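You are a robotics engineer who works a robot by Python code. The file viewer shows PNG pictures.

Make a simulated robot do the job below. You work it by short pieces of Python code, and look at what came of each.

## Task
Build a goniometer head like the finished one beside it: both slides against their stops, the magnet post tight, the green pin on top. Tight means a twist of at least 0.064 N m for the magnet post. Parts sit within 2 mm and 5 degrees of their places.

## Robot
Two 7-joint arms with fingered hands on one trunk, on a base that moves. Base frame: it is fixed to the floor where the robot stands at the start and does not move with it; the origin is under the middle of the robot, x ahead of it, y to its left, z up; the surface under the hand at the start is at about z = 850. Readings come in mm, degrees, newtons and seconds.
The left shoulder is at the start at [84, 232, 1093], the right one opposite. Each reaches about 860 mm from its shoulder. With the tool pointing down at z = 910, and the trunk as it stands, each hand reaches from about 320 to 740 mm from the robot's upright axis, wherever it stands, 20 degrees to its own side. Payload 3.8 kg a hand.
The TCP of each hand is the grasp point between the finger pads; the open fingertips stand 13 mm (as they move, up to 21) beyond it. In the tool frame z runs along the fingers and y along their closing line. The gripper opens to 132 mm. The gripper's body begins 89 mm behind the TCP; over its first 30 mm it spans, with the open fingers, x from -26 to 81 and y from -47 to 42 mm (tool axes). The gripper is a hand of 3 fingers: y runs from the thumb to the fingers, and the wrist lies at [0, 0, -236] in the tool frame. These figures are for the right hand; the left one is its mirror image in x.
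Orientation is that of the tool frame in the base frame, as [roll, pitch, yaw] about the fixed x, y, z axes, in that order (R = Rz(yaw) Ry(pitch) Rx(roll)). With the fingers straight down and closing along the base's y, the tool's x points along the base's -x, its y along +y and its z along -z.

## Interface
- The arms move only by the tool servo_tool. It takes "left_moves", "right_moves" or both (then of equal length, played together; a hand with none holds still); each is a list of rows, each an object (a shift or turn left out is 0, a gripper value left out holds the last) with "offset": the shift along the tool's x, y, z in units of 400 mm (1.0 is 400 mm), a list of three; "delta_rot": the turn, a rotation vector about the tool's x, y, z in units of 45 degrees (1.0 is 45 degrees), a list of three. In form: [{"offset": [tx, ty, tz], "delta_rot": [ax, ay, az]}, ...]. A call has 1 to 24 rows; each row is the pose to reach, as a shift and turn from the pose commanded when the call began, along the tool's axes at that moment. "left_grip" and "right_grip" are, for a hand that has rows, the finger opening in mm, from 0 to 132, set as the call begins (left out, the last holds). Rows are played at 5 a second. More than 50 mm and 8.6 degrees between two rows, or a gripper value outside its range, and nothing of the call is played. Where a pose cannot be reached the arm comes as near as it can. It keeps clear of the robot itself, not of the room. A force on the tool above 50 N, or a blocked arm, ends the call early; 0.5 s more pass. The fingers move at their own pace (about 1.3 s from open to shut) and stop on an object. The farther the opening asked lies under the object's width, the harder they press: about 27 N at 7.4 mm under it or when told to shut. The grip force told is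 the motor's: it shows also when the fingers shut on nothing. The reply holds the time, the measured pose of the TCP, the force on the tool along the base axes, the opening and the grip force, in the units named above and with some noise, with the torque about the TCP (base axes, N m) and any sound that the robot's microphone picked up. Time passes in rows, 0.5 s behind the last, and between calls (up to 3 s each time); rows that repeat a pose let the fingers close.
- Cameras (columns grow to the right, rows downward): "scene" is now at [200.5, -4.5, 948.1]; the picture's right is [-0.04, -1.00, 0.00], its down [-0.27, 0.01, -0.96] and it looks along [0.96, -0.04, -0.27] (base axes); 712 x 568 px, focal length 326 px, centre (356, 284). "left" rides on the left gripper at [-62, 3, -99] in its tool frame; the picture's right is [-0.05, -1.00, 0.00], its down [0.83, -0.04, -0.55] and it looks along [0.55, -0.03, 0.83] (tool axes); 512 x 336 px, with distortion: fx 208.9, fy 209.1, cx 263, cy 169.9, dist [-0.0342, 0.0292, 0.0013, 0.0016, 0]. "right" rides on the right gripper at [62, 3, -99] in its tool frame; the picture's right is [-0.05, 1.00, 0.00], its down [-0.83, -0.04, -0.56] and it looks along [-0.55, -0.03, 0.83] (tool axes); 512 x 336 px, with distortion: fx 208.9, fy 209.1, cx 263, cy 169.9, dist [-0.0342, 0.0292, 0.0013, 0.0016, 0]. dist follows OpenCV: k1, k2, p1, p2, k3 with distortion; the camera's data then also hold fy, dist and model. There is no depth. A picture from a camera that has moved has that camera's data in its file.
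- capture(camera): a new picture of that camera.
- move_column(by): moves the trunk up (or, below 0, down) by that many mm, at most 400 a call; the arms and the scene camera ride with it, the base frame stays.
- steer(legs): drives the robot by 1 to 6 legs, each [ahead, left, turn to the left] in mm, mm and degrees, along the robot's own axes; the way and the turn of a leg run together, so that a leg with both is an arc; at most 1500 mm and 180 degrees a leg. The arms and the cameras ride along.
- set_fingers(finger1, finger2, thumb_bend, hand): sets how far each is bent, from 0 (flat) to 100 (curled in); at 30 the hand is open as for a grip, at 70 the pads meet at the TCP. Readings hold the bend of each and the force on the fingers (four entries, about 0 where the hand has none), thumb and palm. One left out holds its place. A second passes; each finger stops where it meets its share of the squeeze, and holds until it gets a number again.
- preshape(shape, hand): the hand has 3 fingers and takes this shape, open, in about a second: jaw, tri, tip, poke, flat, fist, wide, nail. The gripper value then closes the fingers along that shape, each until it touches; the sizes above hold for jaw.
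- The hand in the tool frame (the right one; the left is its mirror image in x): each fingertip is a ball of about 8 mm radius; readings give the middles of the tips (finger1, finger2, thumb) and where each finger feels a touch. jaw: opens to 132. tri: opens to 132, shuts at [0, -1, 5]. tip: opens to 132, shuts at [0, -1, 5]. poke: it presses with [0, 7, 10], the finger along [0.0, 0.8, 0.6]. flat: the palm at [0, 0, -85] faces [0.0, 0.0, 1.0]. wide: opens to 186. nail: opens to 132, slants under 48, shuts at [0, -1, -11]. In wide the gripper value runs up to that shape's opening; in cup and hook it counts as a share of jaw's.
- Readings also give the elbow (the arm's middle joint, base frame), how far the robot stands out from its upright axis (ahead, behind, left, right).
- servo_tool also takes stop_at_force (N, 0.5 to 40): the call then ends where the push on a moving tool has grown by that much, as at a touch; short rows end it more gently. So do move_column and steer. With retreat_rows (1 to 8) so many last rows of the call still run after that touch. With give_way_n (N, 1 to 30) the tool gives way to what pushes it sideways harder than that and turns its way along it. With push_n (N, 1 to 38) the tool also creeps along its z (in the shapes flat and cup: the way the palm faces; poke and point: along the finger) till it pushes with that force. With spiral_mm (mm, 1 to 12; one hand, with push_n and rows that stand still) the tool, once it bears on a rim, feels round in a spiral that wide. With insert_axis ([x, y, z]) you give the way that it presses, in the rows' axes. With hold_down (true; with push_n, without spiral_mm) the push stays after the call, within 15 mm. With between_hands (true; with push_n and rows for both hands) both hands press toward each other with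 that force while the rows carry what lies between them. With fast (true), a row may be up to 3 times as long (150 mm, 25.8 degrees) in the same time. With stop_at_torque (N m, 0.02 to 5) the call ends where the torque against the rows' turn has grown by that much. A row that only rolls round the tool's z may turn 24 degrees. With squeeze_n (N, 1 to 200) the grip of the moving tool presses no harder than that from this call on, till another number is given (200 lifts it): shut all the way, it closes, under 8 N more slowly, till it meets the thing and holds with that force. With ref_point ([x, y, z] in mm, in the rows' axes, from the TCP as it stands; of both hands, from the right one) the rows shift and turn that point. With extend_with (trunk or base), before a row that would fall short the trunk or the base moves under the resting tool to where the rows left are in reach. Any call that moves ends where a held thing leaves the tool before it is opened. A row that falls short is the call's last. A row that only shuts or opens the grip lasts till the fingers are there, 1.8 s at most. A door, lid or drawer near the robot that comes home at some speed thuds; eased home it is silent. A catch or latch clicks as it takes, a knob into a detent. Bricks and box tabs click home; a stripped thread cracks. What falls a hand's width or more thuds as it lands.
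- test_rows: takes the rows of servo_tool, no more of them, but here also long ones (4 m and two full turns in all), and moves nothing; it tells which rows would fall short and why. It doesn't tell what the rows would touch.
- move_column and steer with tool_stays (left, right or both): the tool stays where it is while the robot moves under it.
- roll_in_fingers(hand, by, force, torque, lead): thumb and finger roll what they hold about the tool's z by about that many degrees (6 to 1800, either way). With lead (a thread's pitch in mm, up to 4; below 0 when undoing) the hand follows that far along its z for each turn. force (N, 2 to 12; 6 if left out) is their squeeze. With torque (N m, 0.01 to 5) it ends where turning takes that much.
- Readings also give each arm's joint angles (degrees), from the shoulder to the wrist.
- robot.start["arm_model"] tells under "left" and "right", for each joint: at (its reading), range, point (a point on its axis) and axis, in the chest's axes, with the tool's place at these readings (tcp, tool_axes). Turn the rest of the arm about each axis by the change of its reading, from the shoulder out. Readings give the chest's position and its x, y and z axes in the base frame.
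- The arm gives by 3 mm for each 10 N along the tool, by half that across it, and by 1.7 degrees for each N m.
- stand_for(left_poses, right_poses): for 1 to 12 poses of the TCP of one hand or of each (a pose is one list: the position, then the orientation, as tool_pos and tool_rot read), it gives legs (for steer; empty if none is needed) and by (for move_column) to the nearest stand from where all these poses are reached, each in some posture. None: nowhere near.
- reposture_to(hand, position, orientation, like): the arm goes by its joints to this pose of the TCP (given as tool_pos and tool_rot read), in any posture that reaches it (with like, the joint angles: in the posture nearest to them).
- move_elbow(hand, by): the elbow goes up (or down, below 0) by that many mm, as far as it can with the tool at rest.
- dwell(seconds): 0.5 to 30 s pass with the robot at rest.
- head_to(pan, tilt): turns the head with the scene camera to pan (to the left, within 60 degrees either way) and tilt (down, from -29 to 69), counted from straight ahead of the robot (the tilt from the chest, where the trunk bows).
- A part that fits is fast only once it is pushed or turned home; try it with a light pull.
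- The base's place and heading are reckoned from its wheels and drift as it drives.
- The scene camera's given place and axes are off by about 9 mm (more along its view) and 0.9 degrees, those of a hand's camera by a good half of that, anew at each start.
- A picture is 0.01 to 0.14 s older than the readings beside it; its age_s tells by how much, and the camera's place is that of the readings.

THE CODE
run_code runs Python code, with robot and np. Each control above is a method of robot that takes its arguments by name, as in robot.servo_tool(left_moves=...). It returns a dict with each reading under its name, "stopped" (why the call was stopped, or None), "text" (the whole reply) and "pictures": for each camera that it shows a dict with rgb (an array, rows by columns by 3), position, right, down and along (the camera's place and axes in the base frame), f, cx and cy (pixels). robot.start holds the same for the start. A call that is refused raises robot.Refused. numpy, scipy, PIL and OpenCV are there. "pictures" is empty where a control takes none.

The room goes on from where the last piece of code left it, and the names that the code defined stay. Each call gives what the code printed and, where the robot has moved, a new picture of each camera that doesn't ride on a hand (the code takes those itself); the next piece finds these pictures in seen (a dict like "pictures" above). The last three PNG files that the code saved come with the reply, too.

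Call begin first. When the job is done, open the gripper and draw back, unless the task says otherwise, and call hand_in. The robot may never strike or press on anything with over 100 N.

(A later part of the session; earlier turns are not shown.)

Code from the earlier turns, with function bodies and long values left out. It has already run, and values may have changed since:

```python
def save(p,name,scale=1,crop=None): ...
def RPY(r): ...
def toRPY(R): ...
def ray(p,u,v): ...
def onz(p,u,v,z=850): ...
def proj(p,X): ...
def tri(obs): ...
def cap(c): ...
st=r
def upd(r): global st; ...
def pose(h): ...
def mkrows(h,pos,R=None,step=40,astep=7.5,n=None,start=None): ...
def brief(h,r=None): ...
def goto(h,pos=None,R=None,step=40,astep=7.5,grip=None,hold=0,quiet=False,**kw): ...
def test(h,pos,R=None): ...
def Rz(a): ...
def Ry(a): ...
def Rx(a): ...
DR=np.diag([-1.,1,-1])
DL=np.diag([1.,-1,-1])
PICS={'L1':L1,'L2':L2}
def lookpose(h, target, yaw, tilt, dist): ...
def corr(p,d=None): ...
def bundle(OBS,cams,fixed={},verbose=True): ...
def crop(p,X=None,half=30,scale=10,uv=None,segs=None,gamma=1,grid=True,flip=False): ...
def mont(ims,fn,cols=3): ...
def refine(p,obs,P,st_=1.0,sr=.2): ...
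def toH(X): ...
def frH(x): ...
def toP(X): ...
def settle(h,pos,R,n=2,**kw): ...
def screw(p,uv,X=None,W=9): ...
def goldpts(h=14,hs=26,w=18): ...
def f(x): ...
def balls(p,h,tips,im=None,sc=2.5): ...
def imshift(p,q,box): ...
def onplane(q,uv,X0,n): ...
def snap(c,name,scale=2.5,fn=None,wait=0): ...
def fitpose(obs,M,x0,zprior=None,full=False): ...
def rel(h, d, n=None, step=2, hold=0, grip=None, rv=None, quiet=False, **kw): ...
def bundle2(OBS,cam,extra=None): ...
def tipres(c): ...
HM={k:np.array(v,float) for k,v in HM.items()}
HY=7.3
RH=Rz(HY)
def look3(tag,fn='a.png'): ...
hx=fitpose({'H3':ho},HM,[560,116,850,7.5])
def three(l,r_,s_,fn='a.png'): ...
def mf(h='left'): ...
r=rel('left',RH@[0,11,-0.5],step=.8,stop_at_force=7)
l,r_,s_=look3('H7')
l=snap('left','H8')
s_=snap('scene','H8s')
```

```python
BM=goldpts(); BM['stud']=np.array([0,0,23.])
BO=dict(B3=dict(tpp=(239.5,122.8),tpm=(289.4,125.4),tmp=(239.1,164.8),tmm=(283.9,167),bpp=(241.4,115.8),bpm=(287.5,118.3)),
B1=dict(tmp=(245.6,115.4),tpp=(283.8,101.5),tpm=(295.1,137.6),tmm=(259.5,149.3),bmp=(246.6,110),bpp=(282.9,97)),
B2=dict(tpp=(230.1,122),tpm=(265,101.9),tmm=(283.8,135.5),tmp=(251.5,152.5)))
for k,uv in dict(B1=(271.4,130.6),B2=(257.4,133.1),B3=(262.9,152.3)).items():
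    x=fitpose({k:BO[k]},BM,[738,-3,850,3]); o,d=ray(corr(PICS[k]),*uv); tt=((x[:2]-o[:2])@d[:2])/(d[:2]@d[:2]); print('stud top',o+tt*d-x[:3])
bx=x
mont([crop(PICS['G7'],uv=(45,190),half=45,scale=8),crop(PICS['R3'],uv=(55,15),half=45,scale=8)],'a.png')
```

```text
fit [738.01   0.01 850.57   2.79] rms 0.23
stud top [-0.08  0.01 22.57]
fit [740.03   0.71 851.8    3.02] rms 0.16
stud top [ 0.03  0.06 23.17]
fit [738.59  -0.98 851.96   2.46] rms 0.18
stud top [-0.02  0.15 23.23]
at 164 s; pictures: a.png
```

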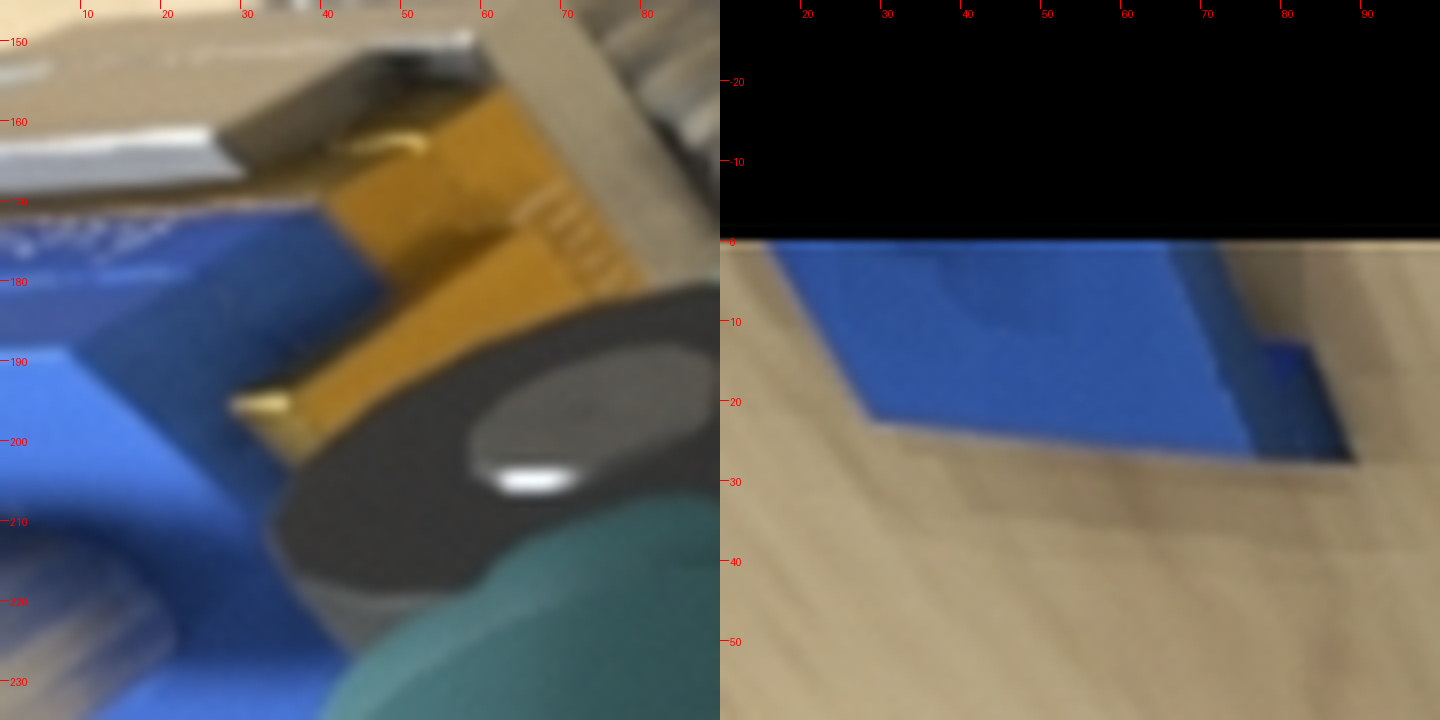

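```python
RB=Rz(2.7-180)@DL
tp=np.array([738.6,-0.6,0])
goto('left',tp+[0,0,890],RB,step=10,hold=2,grip=50)
goto('left',tp+[0,0,884],RB,step=10,hold=2)
p=snap('left','B4',wait=.5); balls(p,'left',p['tips'],sc=4).crop((600,400,1500,900)).save('a.png'); print(p['tool'][0],p['tips'])
```

```text
left pos [737.9, -0.6, 891.1] rot [-179.9, 0.0, -177.5] F [0.6, -0.3, 0.0] T [-0.02, 0.0, 0.02] open 50.1 gf 0.1 stop None t 165.0
left pos [738.1, -2.7, 883.3] rot [-179.9, -0.1, -177.5] F [-0.6, -0.3, 0.4] T [-0.01, 0.0, 0.02] open 50.2 gf 0.0 stop None t 165.7
[738.38  -2.35 884.65] [[-12.2, 33.1, 4.6], [11.3, 33.0, 5.1], [0.1, -34.6, 4.1]]
at 166 s; pictures: scene, a.png
```

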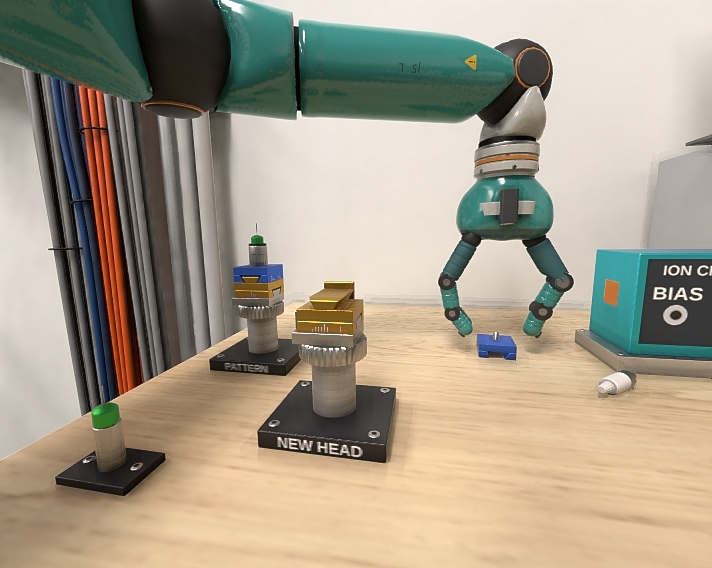

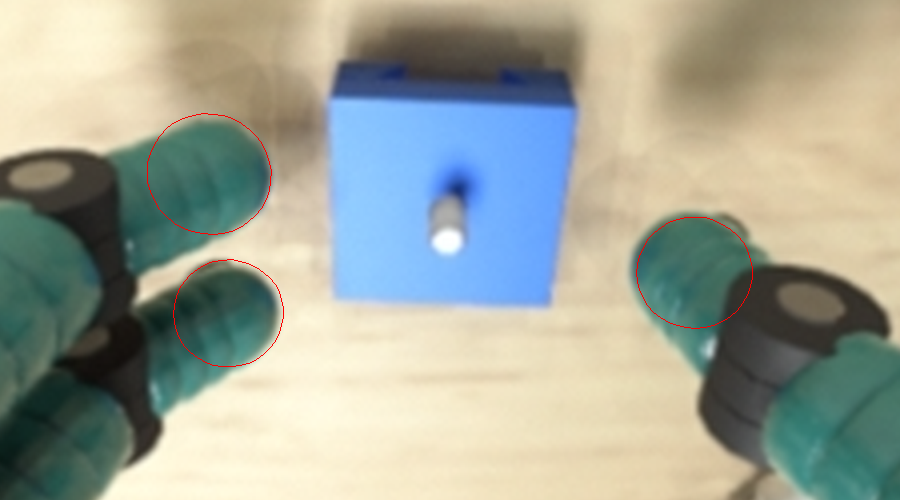

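```python
def up4(d): return {n:((u+600)/4,(v+400)/4) for n,(u,v) in d.items()}
x=fitpose({'B4':up4(dict(tpp=(329,96),tpm=(577,107),tmp=(333,298),tmm=(551,307),bpp=(340,61),bpm=(567,72),stud=(448,240)))},BM,bx)
t,Rt=p['tool']; print('in tool',Rt.T@(x[:3]-t))
d=x[:3]-t
r=rel('left',[d[0],d[1]+.4,-12],step=3,stop_at_force=3)
if not r['stopped']: r=rel('left',[0,0,-14],step=1,stop_at_force=2.5)
print(r.get('left_touch'))
p=snap('left','B5',wait=.5); balls(p,'left',p['tips'],sc=4).crop((600,400,1500,900)).save('a.png'); print(p['tool'][0],st['left_mean force'],st.get('left_touch'))
```

```text
fit [738.68  -1.62 852.2    2.41] rms 0.24
in tool [-0.4   0.76 32.44]
left pos [739.3, -0.7, 872.5] rot [-179.9, -0.1, -177.5] F [-0.1, -0.2, 0.2] T [0.0, -0.06, -0.01] open 50.2 gf 0.0 stop None t 167.6
left pos [740.2, 1.2, 865.3] rot [180.0, -0.1, -177.5] F [0.8, 0.4, 0.4] T [0.0, -0.02, 0.0] open 50.0 gf 0.1 stop stopped in row 12 (left hand): the force on the tool changed by as much as was asked; the commanded pose now lies on the row's line, as far along as the tool got t 170.4
[None, [10.4, 33.3, 15.1], None]
[738.22   0.81 865.91] [-0.54, -0.12, 0.61] [None, [10.8, 33.3, 14.3], None]
at 171 s; pictures: scene, a.png
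```

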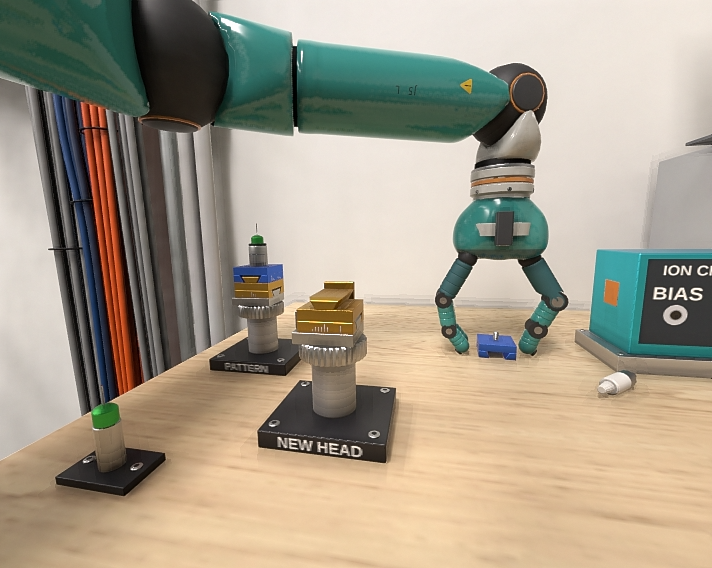

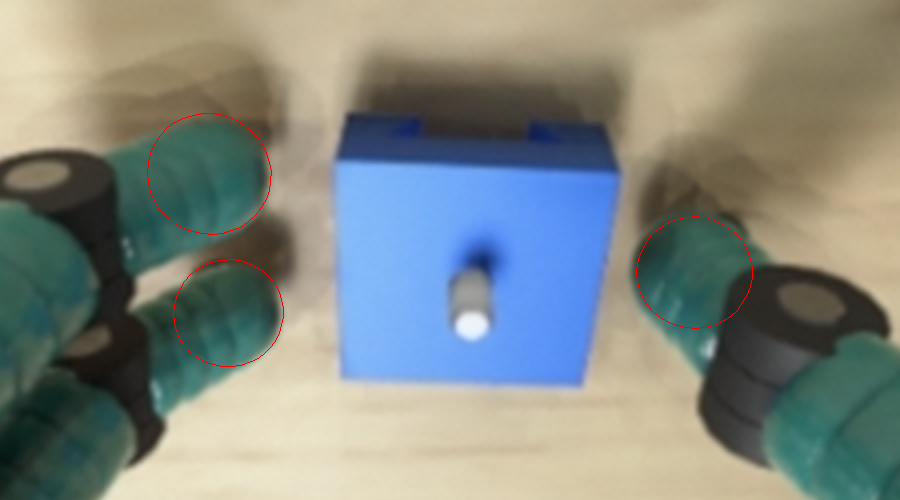

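```python
rel('left',[0,-1.2,0.9],n=1,hold=2)
rel('left',[0,0,0],n=1,hold=2,grip=41)
r=rel('left',[0,0,0],n=1,hold=6,grip=0,squeeze_n=15)
for k in ['left_fingertips','left_touch','left_finger forces']: print(k,r.get(k))
snap('left','B6',wait=.5)
rel('left',[0,0,30],step=6)
p=snap('left','B7',wait=.5); print(imshift(PICS['B6'],p,(230,135,305,200)),st['left_mean force'],st.get('left_touch'))
mont([crop(PICS[k],uv=(263,162),half=48,scale=8) for k in ['B6','B7']],'a.png')
```

```text
left pos [738.7, -0.0, 866.0] rot [-179.9, -0.1, -177.5] F [0.4, -0.9, 1.1] T [0.03, 0.02, 0.0] open 50.0 gf 0.1 stop None t 171.6
left pos [738.7, 0.1, 866.0] rot [-179.9, -0.1, -177.5] F [-0.2, -1.5, -0.3] T [0.0, 0.01, 0.0] open 40.6 gf 0.0 stop None t 172.8
left pos [738.7, -0.0, 865.8] rot [-179.9, -0.1, -177.5] F [-0.2, -0.1, 0.7] T [0.02, -0.03, 0.03] open 32.3 gf 15.4 stop None t 174.6
left_fingertips [[-12.4, 24.2, 5.1], [12.8, 23.2, 4.4], [-0.3, -24.8, 4.3]]
left_touch [[-12.0, 18.3, 5.0], [10.5, 18.2, 4.9], [0.7, -18.5, 4.2]]
left_finger forces [6.4, 6.9, 0.0, 0.0, 13.3, 0.0]
left pos [738.6, -1.6, 894.7] rot [179.6, -0.1, -177.5] F [1.2, -0.2, 0.6] T [-0.01, -0.03, -0.01] open 32.3 gf 14.9 stop None t 176.6
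[-0.39  0.33] [-0.1, 0.34, -0.46] [[-11.5, 18.5, 4.5], [10.8, 18.6, 4.8], [-0.2, -18.4, 3.8]]
at 177 s; pictures: scene, a.png
```

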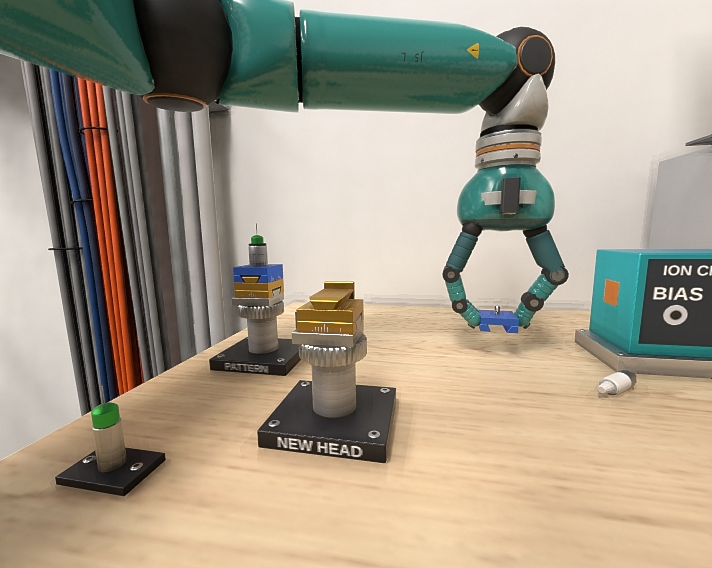

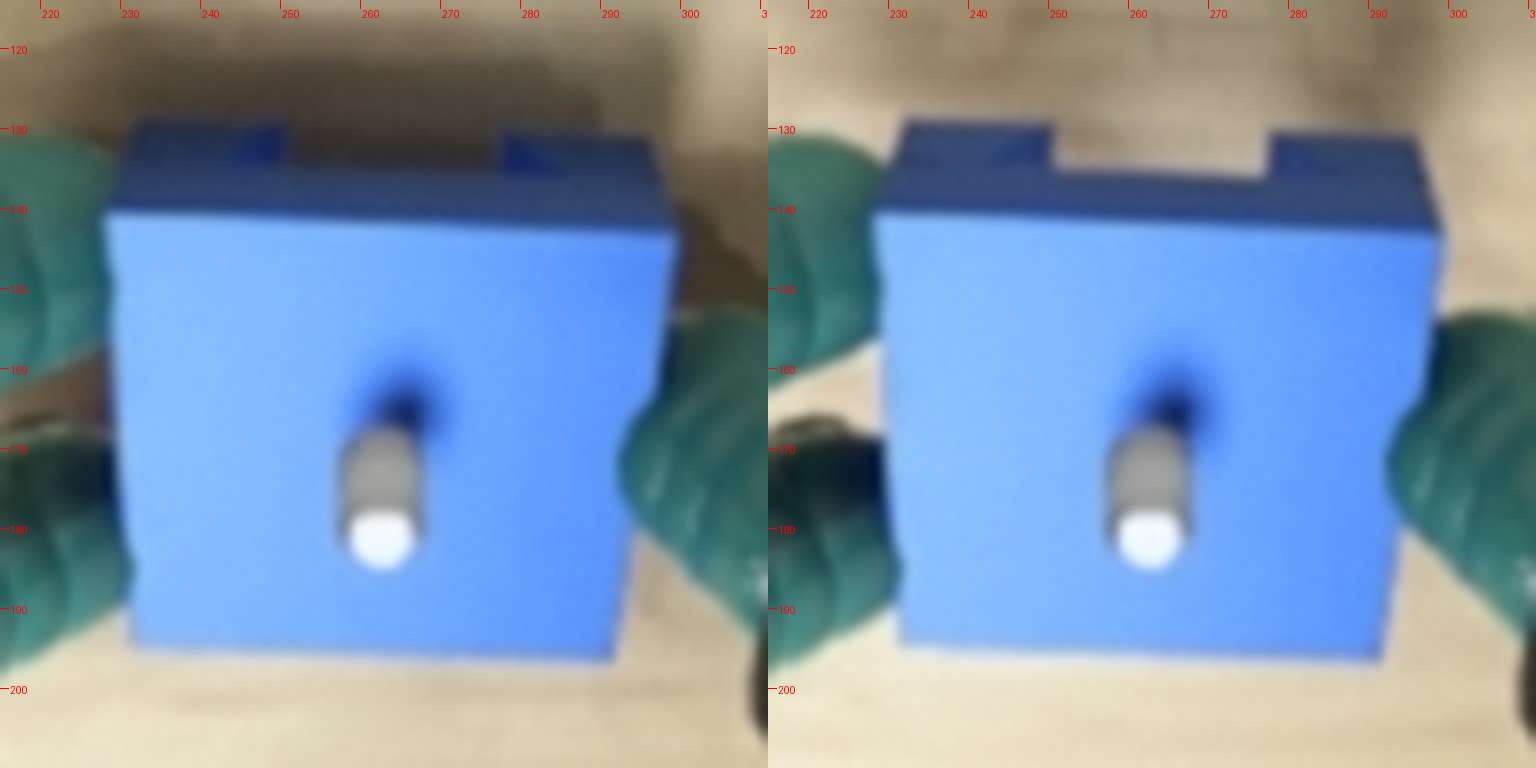

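```python
RI2=Rz(HY-180+.2)@DL
goto('left',[720,10,1000],RI2,step=20)
test('left',frH([-52,0,1000]),RI2); test('left',frH([-52,0,950]),RI2)
```

```text
left pos [719.9, 12.8, 1000.5] rot [-179.9, 0.2, -172.6] F [-1.0, -0.5, -0.7] T [0.0, 0.01, 0.01] open 32.3 gf 15.4 stop None t 178.8
every row is in reach
left fingertips at the last pose, as now bent (base frame): [[519.0, 134.0, 995.0], [495.0, 131.0, 995.0], [513.0, 85.0, 996.0]]
every row is in reach
left fingertips at the last pose, as now bent (base frame): [[519.0, 134.0, 945.0], [495.0, 131.0, 945.0], [513.0, 85.0, 946.0]]
at 179 s; pictures: scene
```

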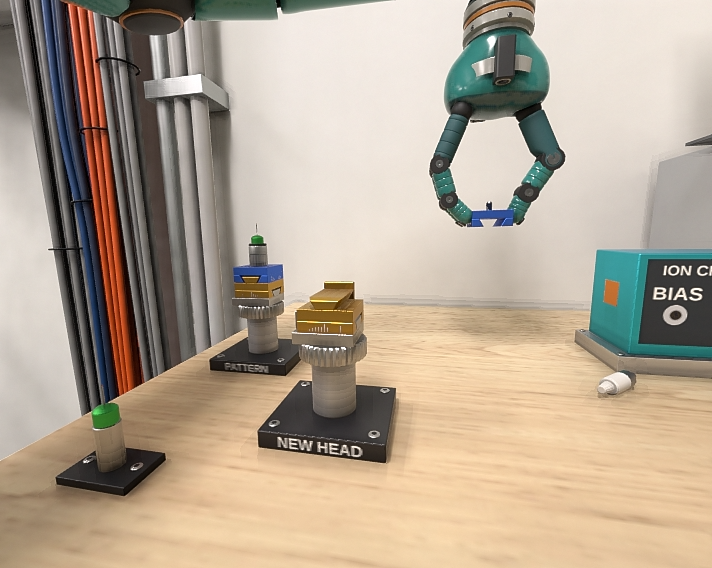

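```python
goto('left',[560,40,1000],RI2,step=25)
goto('left',frH([-52,0,995]),RI2,step=20)
goto('left',frH([-52,0,964]),RI2,step=10,hold=2)
print(st['left_joint angles'],st['left_elbow'])
pR,RR=lookpose('right',frH([-18,-18,934]),HY+90,52,190); print(pR); test('right',pR,RR)
goto('right',[560,-100,1010],Rz(HY+90)@Ry(-35)@DR,step=25)
goto('right',pR+[0,-30,10],RR,step=20)
goto('right',pR,RR,step=15,hold=2)
upd(robot.dwell(seconds=1)); brief('left')
l,r_,s_=look3('J1'); save(r_,'b.png',2.5)
mont([crop(l,uv=(264,95),half=100,scale=5)],'a.png')
```

```text
left pos [560.1, 38.2, 998.5] rot [179.9, -0.2, -172.1] F [0.3, -0.4, -0.1] T [0.01, 0.01, -0.03] open 32.3 gf 15.1 stop None t 180.9
left pos [510.1, 112.5, 995.9] rot [-179.7, 0.2, -172.7] F [0.4, 0.4, -0.7] T [-0.05, 0.01, 0.01] open 32.3 gf 14.8 stop None t 182.3
left pos [510.3, 111.1, 964.8] rot [180.0, 0.2, -172.5] F [-0.1, 0.8, -0.2] T [-0.01, -0.02, 0.02] open 32.3 gf 14.8 stop None t 183.6
[120.5, 65.9, -66.0, 132.9, -68.8, 92.1, 13.3] [511.7, 410.9, 1178.2]
[553.31  25.53 936.02]
every row is in reach
right fingertips at the last pose, as now bent (base frame): [[479.0, 12.0, 923.0], [477.0, 26.0, 942.0], [626.0, 37.0, 934.0]]
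right pos [556.8, -101.6, 1011.8] rot [-179.8, 35.1, -82.7] F [-0.2, 0.6, 0.2] T [-0.01, 0.01, -0.02] open 132.1 gf 0.1 stop None t 185.5
right pos [554.2, -3.0, 943.8] rot [179.8, 51.7, -82.5] F [1.1, -0.8, -0.2] T [0.0, 0.0, -0.02] open 132.1 gf 0.0 stop None t 187.2
right pos [554.6, 26.2, 936.1] rot [179.6, 52.2, -83.3] F [-0.5, -0.1, -0.4] T [-0.01, 0.0, 0.0] open 132.1 gf 0.0 stop None t 188.2
left pos [510.5, 111.2, 965.0] rot [180.0, 0.2, -172.5] F [0.7, 0.5, 0.2] T [-0.02, 0.0, 0.0] open 32.3 gf 14.9 stop None t 189.2
at 189 s; pictures: scene, b.png, a.png
```

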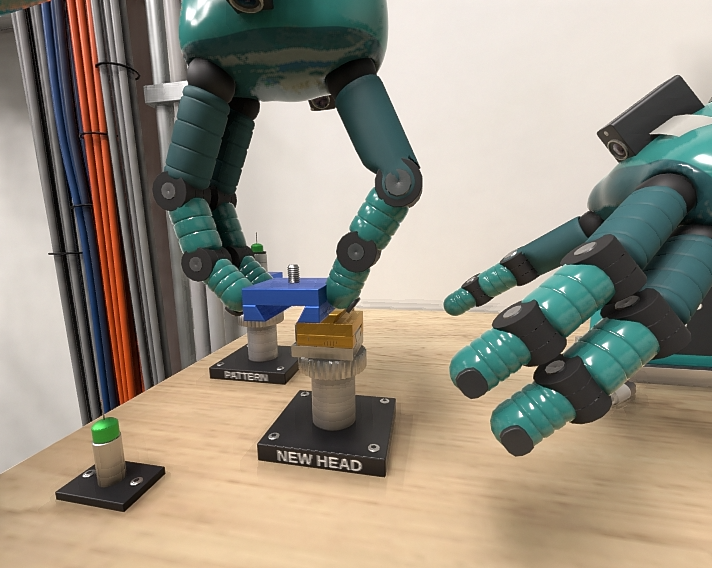

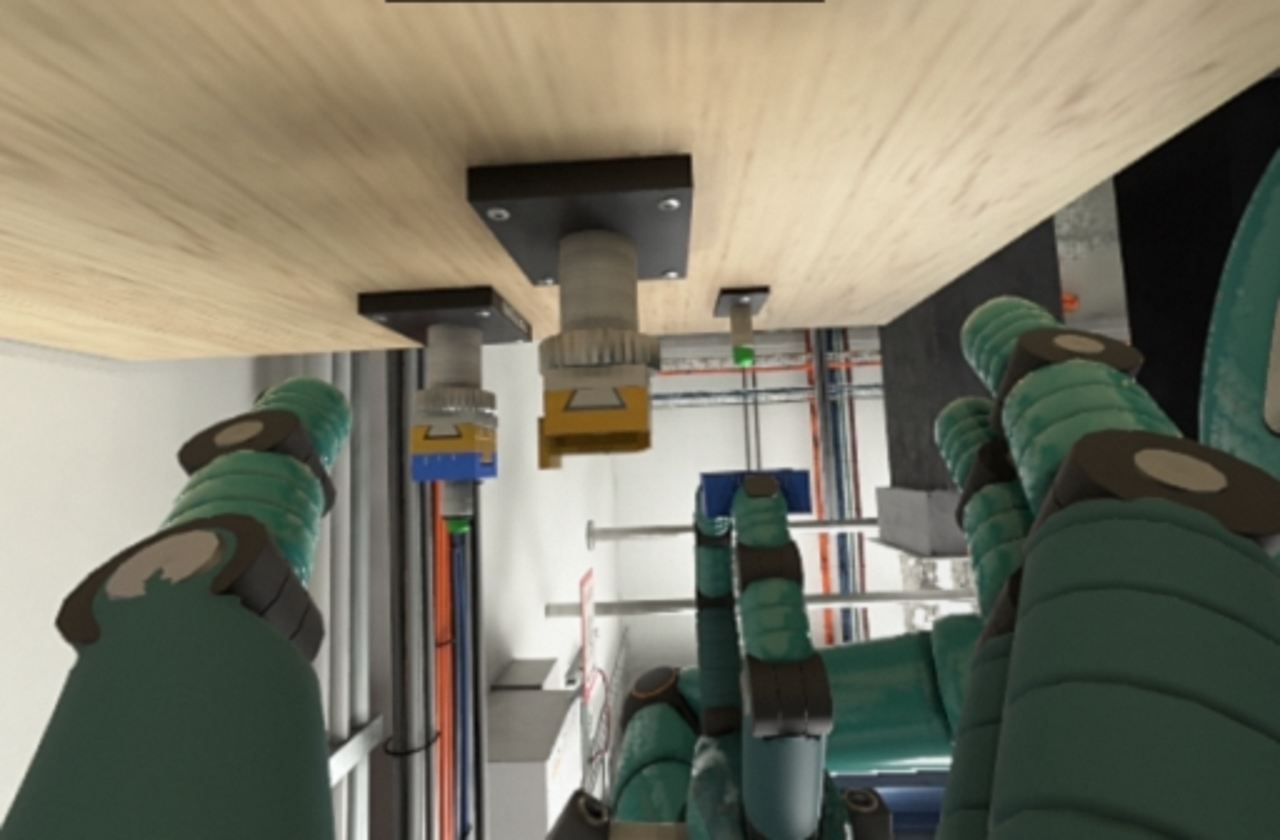

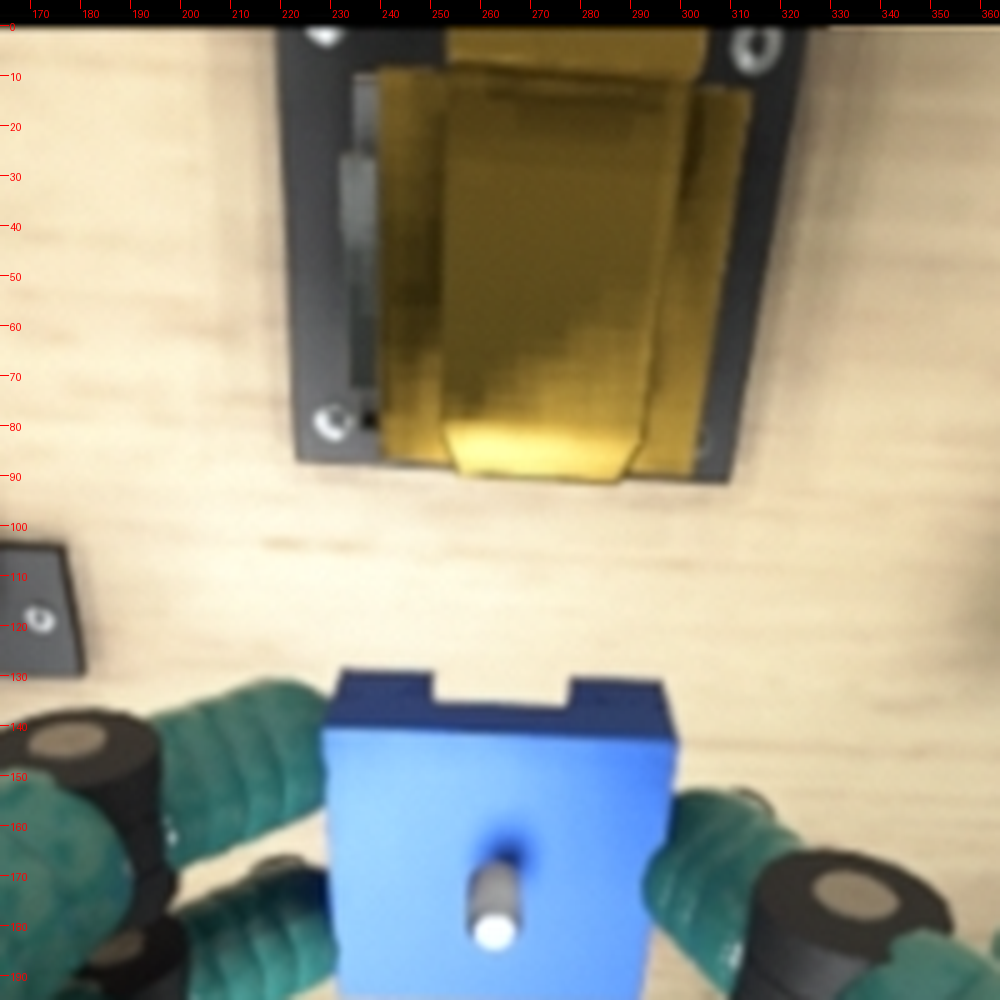

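```python
HM.update(Gpp=np.array([18,18,84.]),Gpm=np.array([18,-18,84.]),Gmp=np.array([-18,18,84.]),Gmm=np.array([-18,-18,84.]))
BM['gl']=np.array([18,7.5,0]);BM['gr']=np.array([18,-7.5,0])
bo=dict(tpp=(228.1,140.4),tpm=(299.8,143.1),tmp=(231.5,194.6),tmm=(291.8,196.6),bpp=(232.1,129),bpm=(296.1,131.1),gl=(250.8,129.5),gr=(277.6,130.4),stud=(262.6,181.4))
sh=imshift(PICS['B7'],PICS['J1'],(230,135,305,200)); print(sh)
bo={k:tuple(np.array(v)+sh) for k,v in bo.items()}
hx=fitpose({'J1':dict(Gpp=(239.6,8.6),Gpm=(314.6,13.4),Gmp=(240.6,86.6),Gmm=(302.4,90),NS4=(315.4,5),NS2=(230.6,79.4))},HM,hx)
bx=fitpose({'J1':bo},BM,[510,111,950,7]); fitpose({'J1':bo},BM,[510,111,950,7],full=True)
print('blue in head frame',Rz(-hx[3])@(bx[:3]-hx[:3]),bx[3]-hx[3])
mont([crop(PICS['J1r'],uv=(270,180),half=60,scale=11,gamma=.7)],'a.png')
```

```text
[0.06 0.5 ]
fit [564.   116.53 851.45   7.13] rms 0.59
fit [509.45 112.56 952.89   8.08] rms 0.21
fit [509.53 112.42 952.89   8.41  -0.3   -0.75] rms 0.15
blue in head frame [-54.62   2.83 101.45] 0.9531657656281869
at 189 s; pictures: a.png
```

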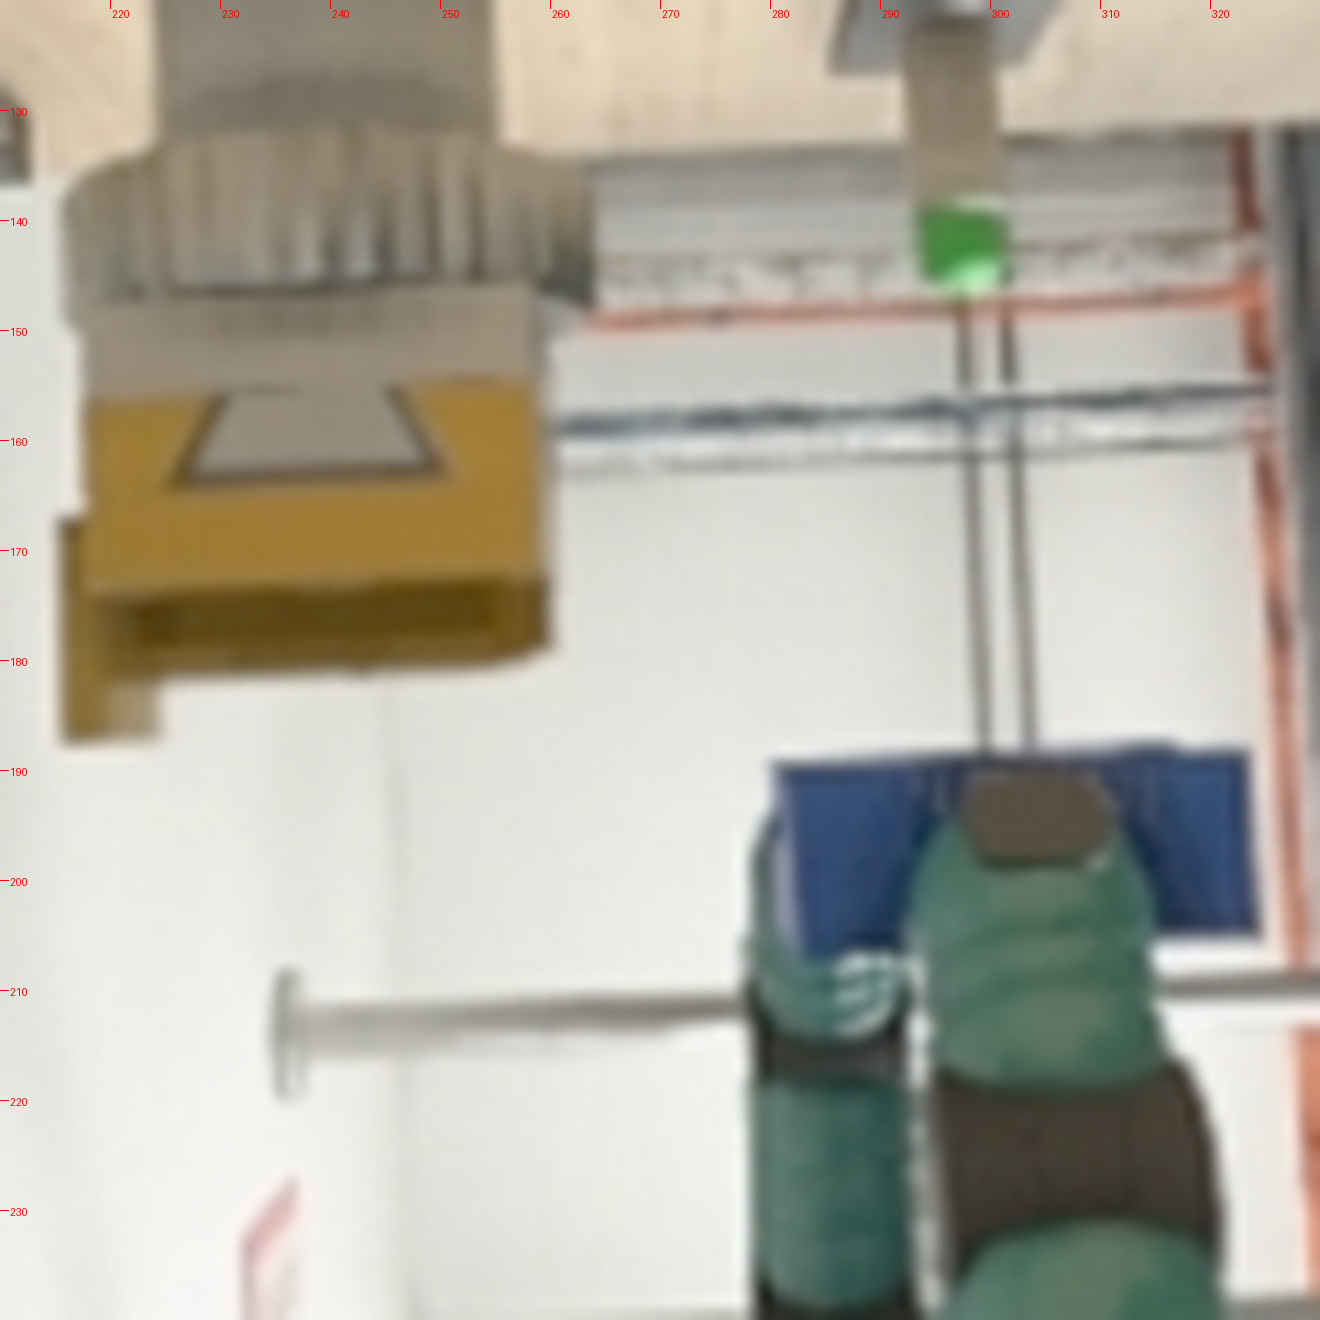

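```python
q=corr(PICS['J1r'])
A=[toH(onplane(q,uv,frH([0,-18,0]),RH[:,1])) for uv in [(218,174.4),(258.6,172.5)]]
B=[toH(onplane(q,uv,frH([0,-15.2,0]),RH[:,1])) for uv in [(281.4,189.5),(323.6,188.1)]]
print(A,B,toH(q['position']))
dz=B[0][2]-A[1][2]
rel('left',RH@[12,-2.6,-(dz-1.5)],step=3,hold=2,rv=[0,0,-.9],stop_at_force=4)
upd(robot.dwell(seconds=.7))
l,r_,s_=look3('J2')
def three(l,r_,s_,fn='a.png'):
    mont([crop(l,uv=(264,85),half=70,scale=6),crop(r_,uv=(262,175),half=42,scale=10),crop(s_,uv=(315,318),half=60,scale=7)],fn,2)
three(l,r_,s_)
```

```text
[array([ 18.83, -18.  , 935.42]), array([-16.59, -18.  , 935.23])] [array([-35.71, -15.2 , 950.63]), array([-72.16, -15.2 , 950.83])] [ -25.7  -197.83  946.6 ]
left pos [523.3, 108.8, 949.3] rot [-179.9, 0.1, -173.1] F [-0.2, 0.2, -0.7] T [0.01, -0.04, 0.01] open 32.3 gf 14.5 stop None t 191.2
at 192 s; pictures: scene, a.png
```

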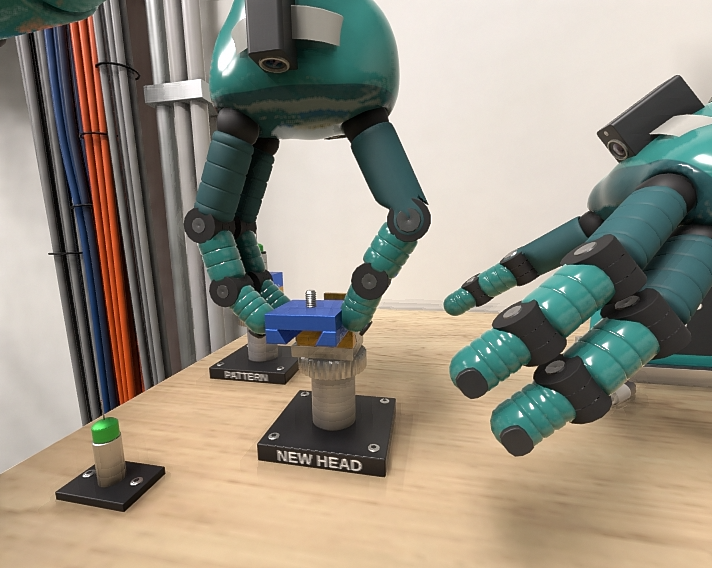

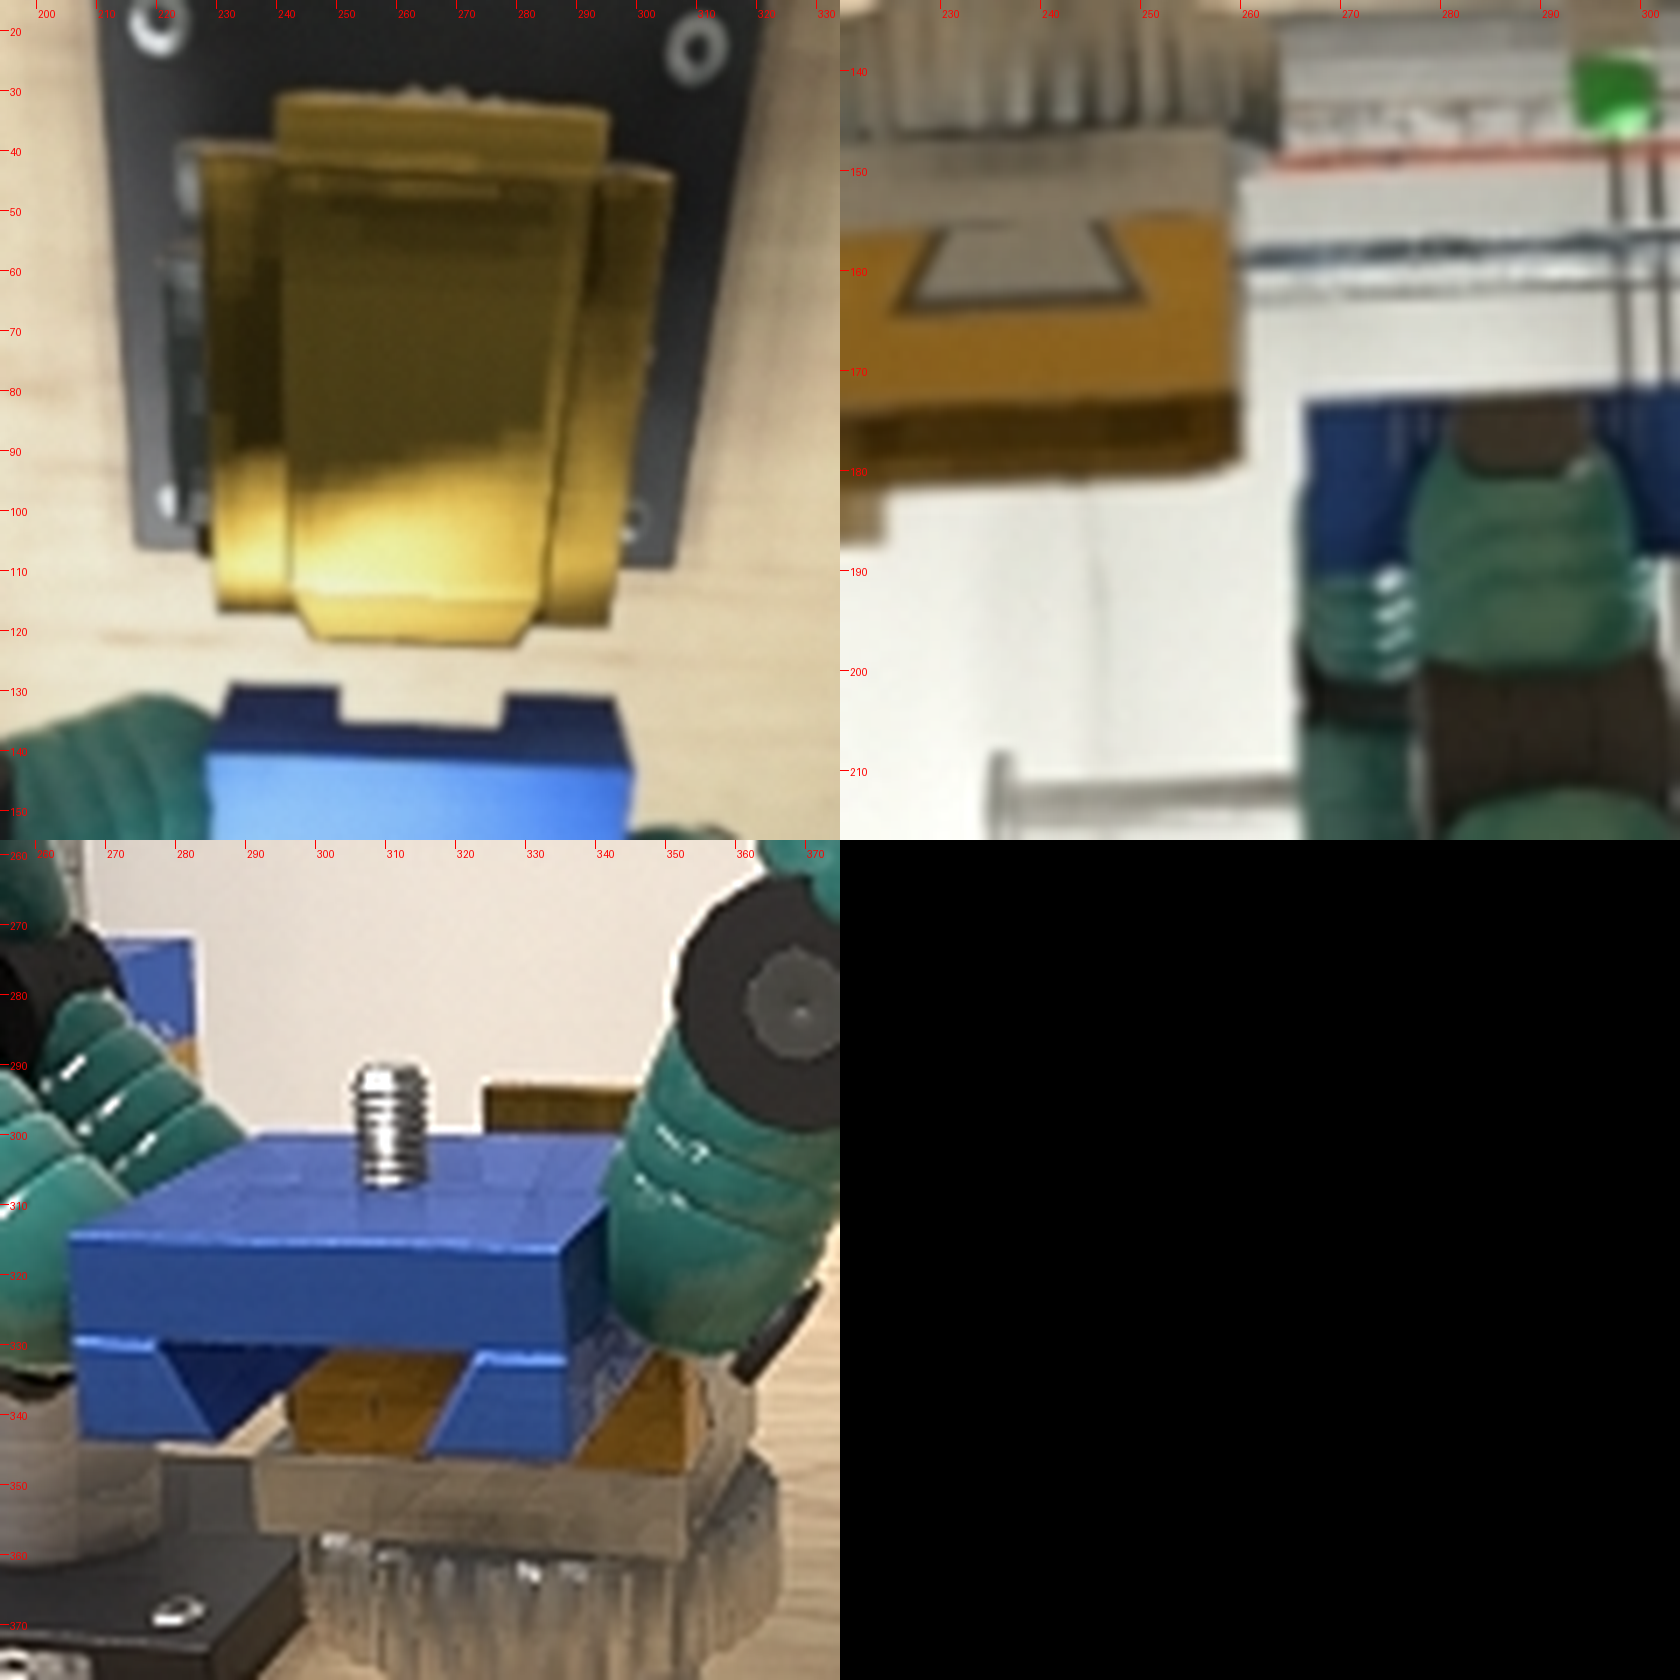

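```python
hx=fitpose({'J2':dict(Gpp=(227.5,41),Gpm=(306.5,44.7),Gmp=(230.2,116.8),Gmm=(295.8,119.8),NS3=(220.3,19),NS4=(310.2,23.3))},HM,hx)
bx=fitpose({'J2':bo},BM,[510,111,950,7])
e=Rz(-hx[3])@(bx[:3]-hx[:3]); print('blue in head frame',e,bx[3]-hx[3])
rel('left',RH@[4,-e[1]+.3,0],step=1.5,hold=2,stop_at_force=3)
upd(robot.dwell(seconds=.7))
l,r_,s_=look3('J3')
def three(l,r_,s_,fn='a.png'):
    mont([crop(l,uv=(264,120),half=42,scale=9),crop(r_,uv=(255,175),half=31,scale=12),crop(s_,uv=(320,318),half=54,scale=7)],fn,2)
three(l,r_,s_)
```

```text
fit [564.17 116.2  852.38   7.41] rms 0.33
fit [522.56 110.   938.93   7.56] rms 0.21
blue in head frame [-42.06  -0.79  86.55] 0.14452329268783437
left pos [526.4, 112.0, 950.7] rot [-179.9, 0.1, -173.1] F [-0.8, 0.2, 0.1] T [-0.02, -0.01, 0.02] open 32.3 gf 15.0 stop None t 193.1
at 194 s; pictures: scene, a.png
```

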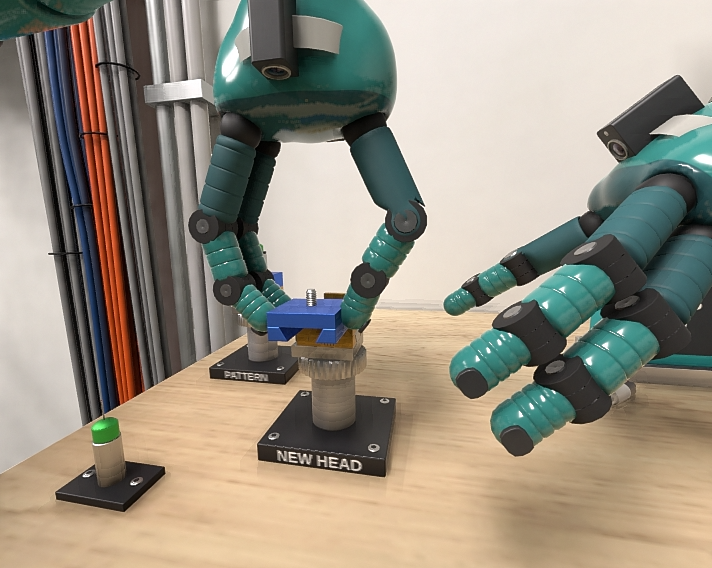

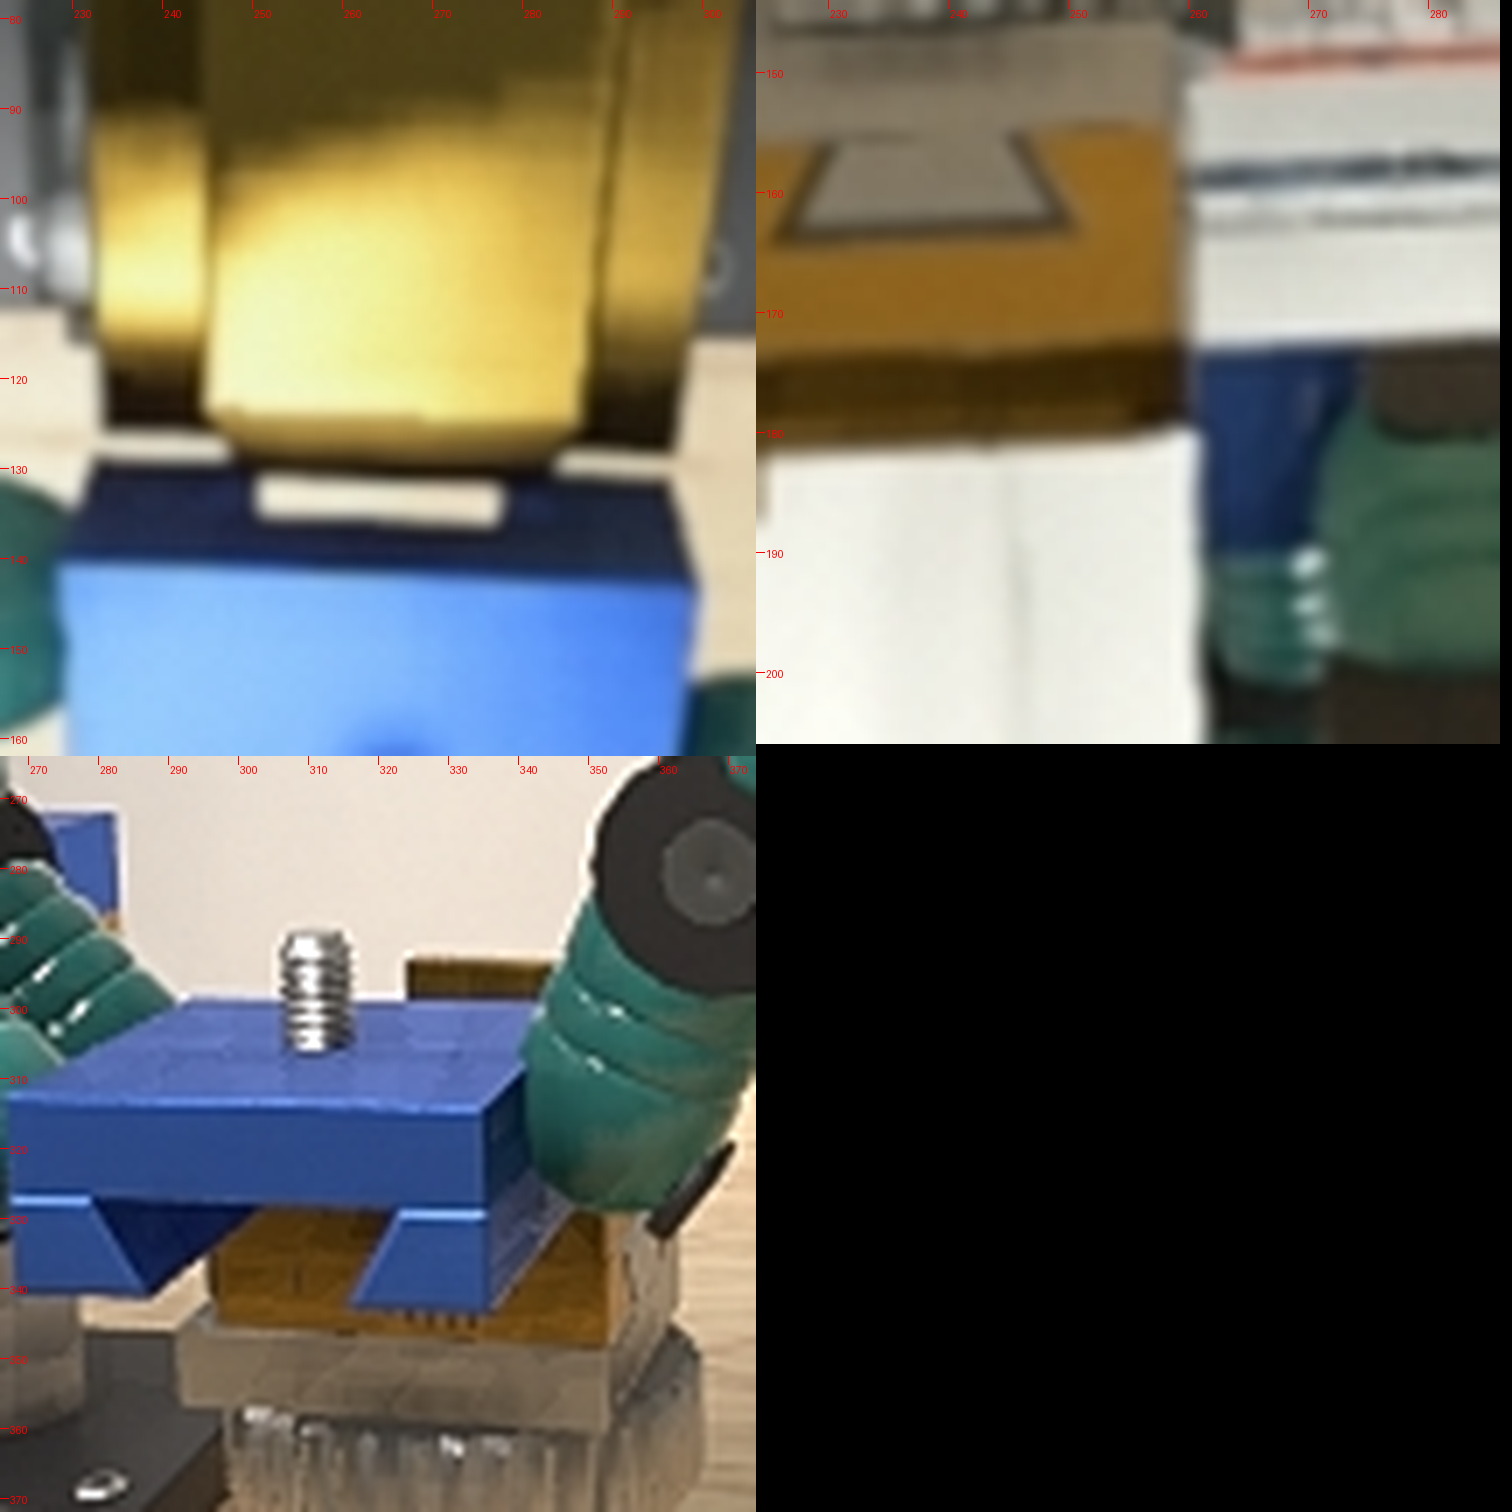

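```python
rel('left',RH@[4,-0.2,-0.2],step=1,stop_at_force=5)
if not st['stopped']: rel('left',RH@[7,0,-0.6],step=1,stop_at_force=5)
mf()
if not st['stopped']:
    f=RH.T@np.array(st['left_mean force'])
    if np.linalg.norm(f)<6: rel('left',RH@[11,0,0],step=1.2,stop_at_force=6); mf()
l,r_,s_=look3('J4'); three(l,r_,s_)
```

```text
left pos [531.1, 112.3, 949.2] rot [-179.9, 0.1, -173.1] F [0.3, 0.1, -0.4] T [-0.01, -0.01, 0.0] open 32.3 gf 15.4 stop None t 195.2
left pos [535.3, 111.9, 950.4] rot [-179.9, 0.1, -173.1] F [-0.8, -0.5, 1.5] T [0.02, 0.03, 0.03] open 32.3 gf 15.1 stop None t 197.0
meanF head axes [-1.2  -0.82  1.79] T [0.03, 0.0, 0.03] [7.0, 6.3, 0.1, 0.1, 14.2, 0.0] pos [-27.49  -3.21 950.4 ]
left pos [550.0, 113.9, 950.6] rot [-179.9, 0.1, -173.1] F [-0.3, -0.4, 0.0] T [-0.01, 0.03, 0.02] open 32.3 gf 15.1 stop None t 199.9
meanF head axes [-0.   -0.03  0.24] T [0.04, -0.01, 0.03] [7.2, 6.5, 0.0, 0.0, 13.7, 0.0] pos [-12.95  -3.05 950.6 ]
at 201 s; pictures: scene, a.png
```

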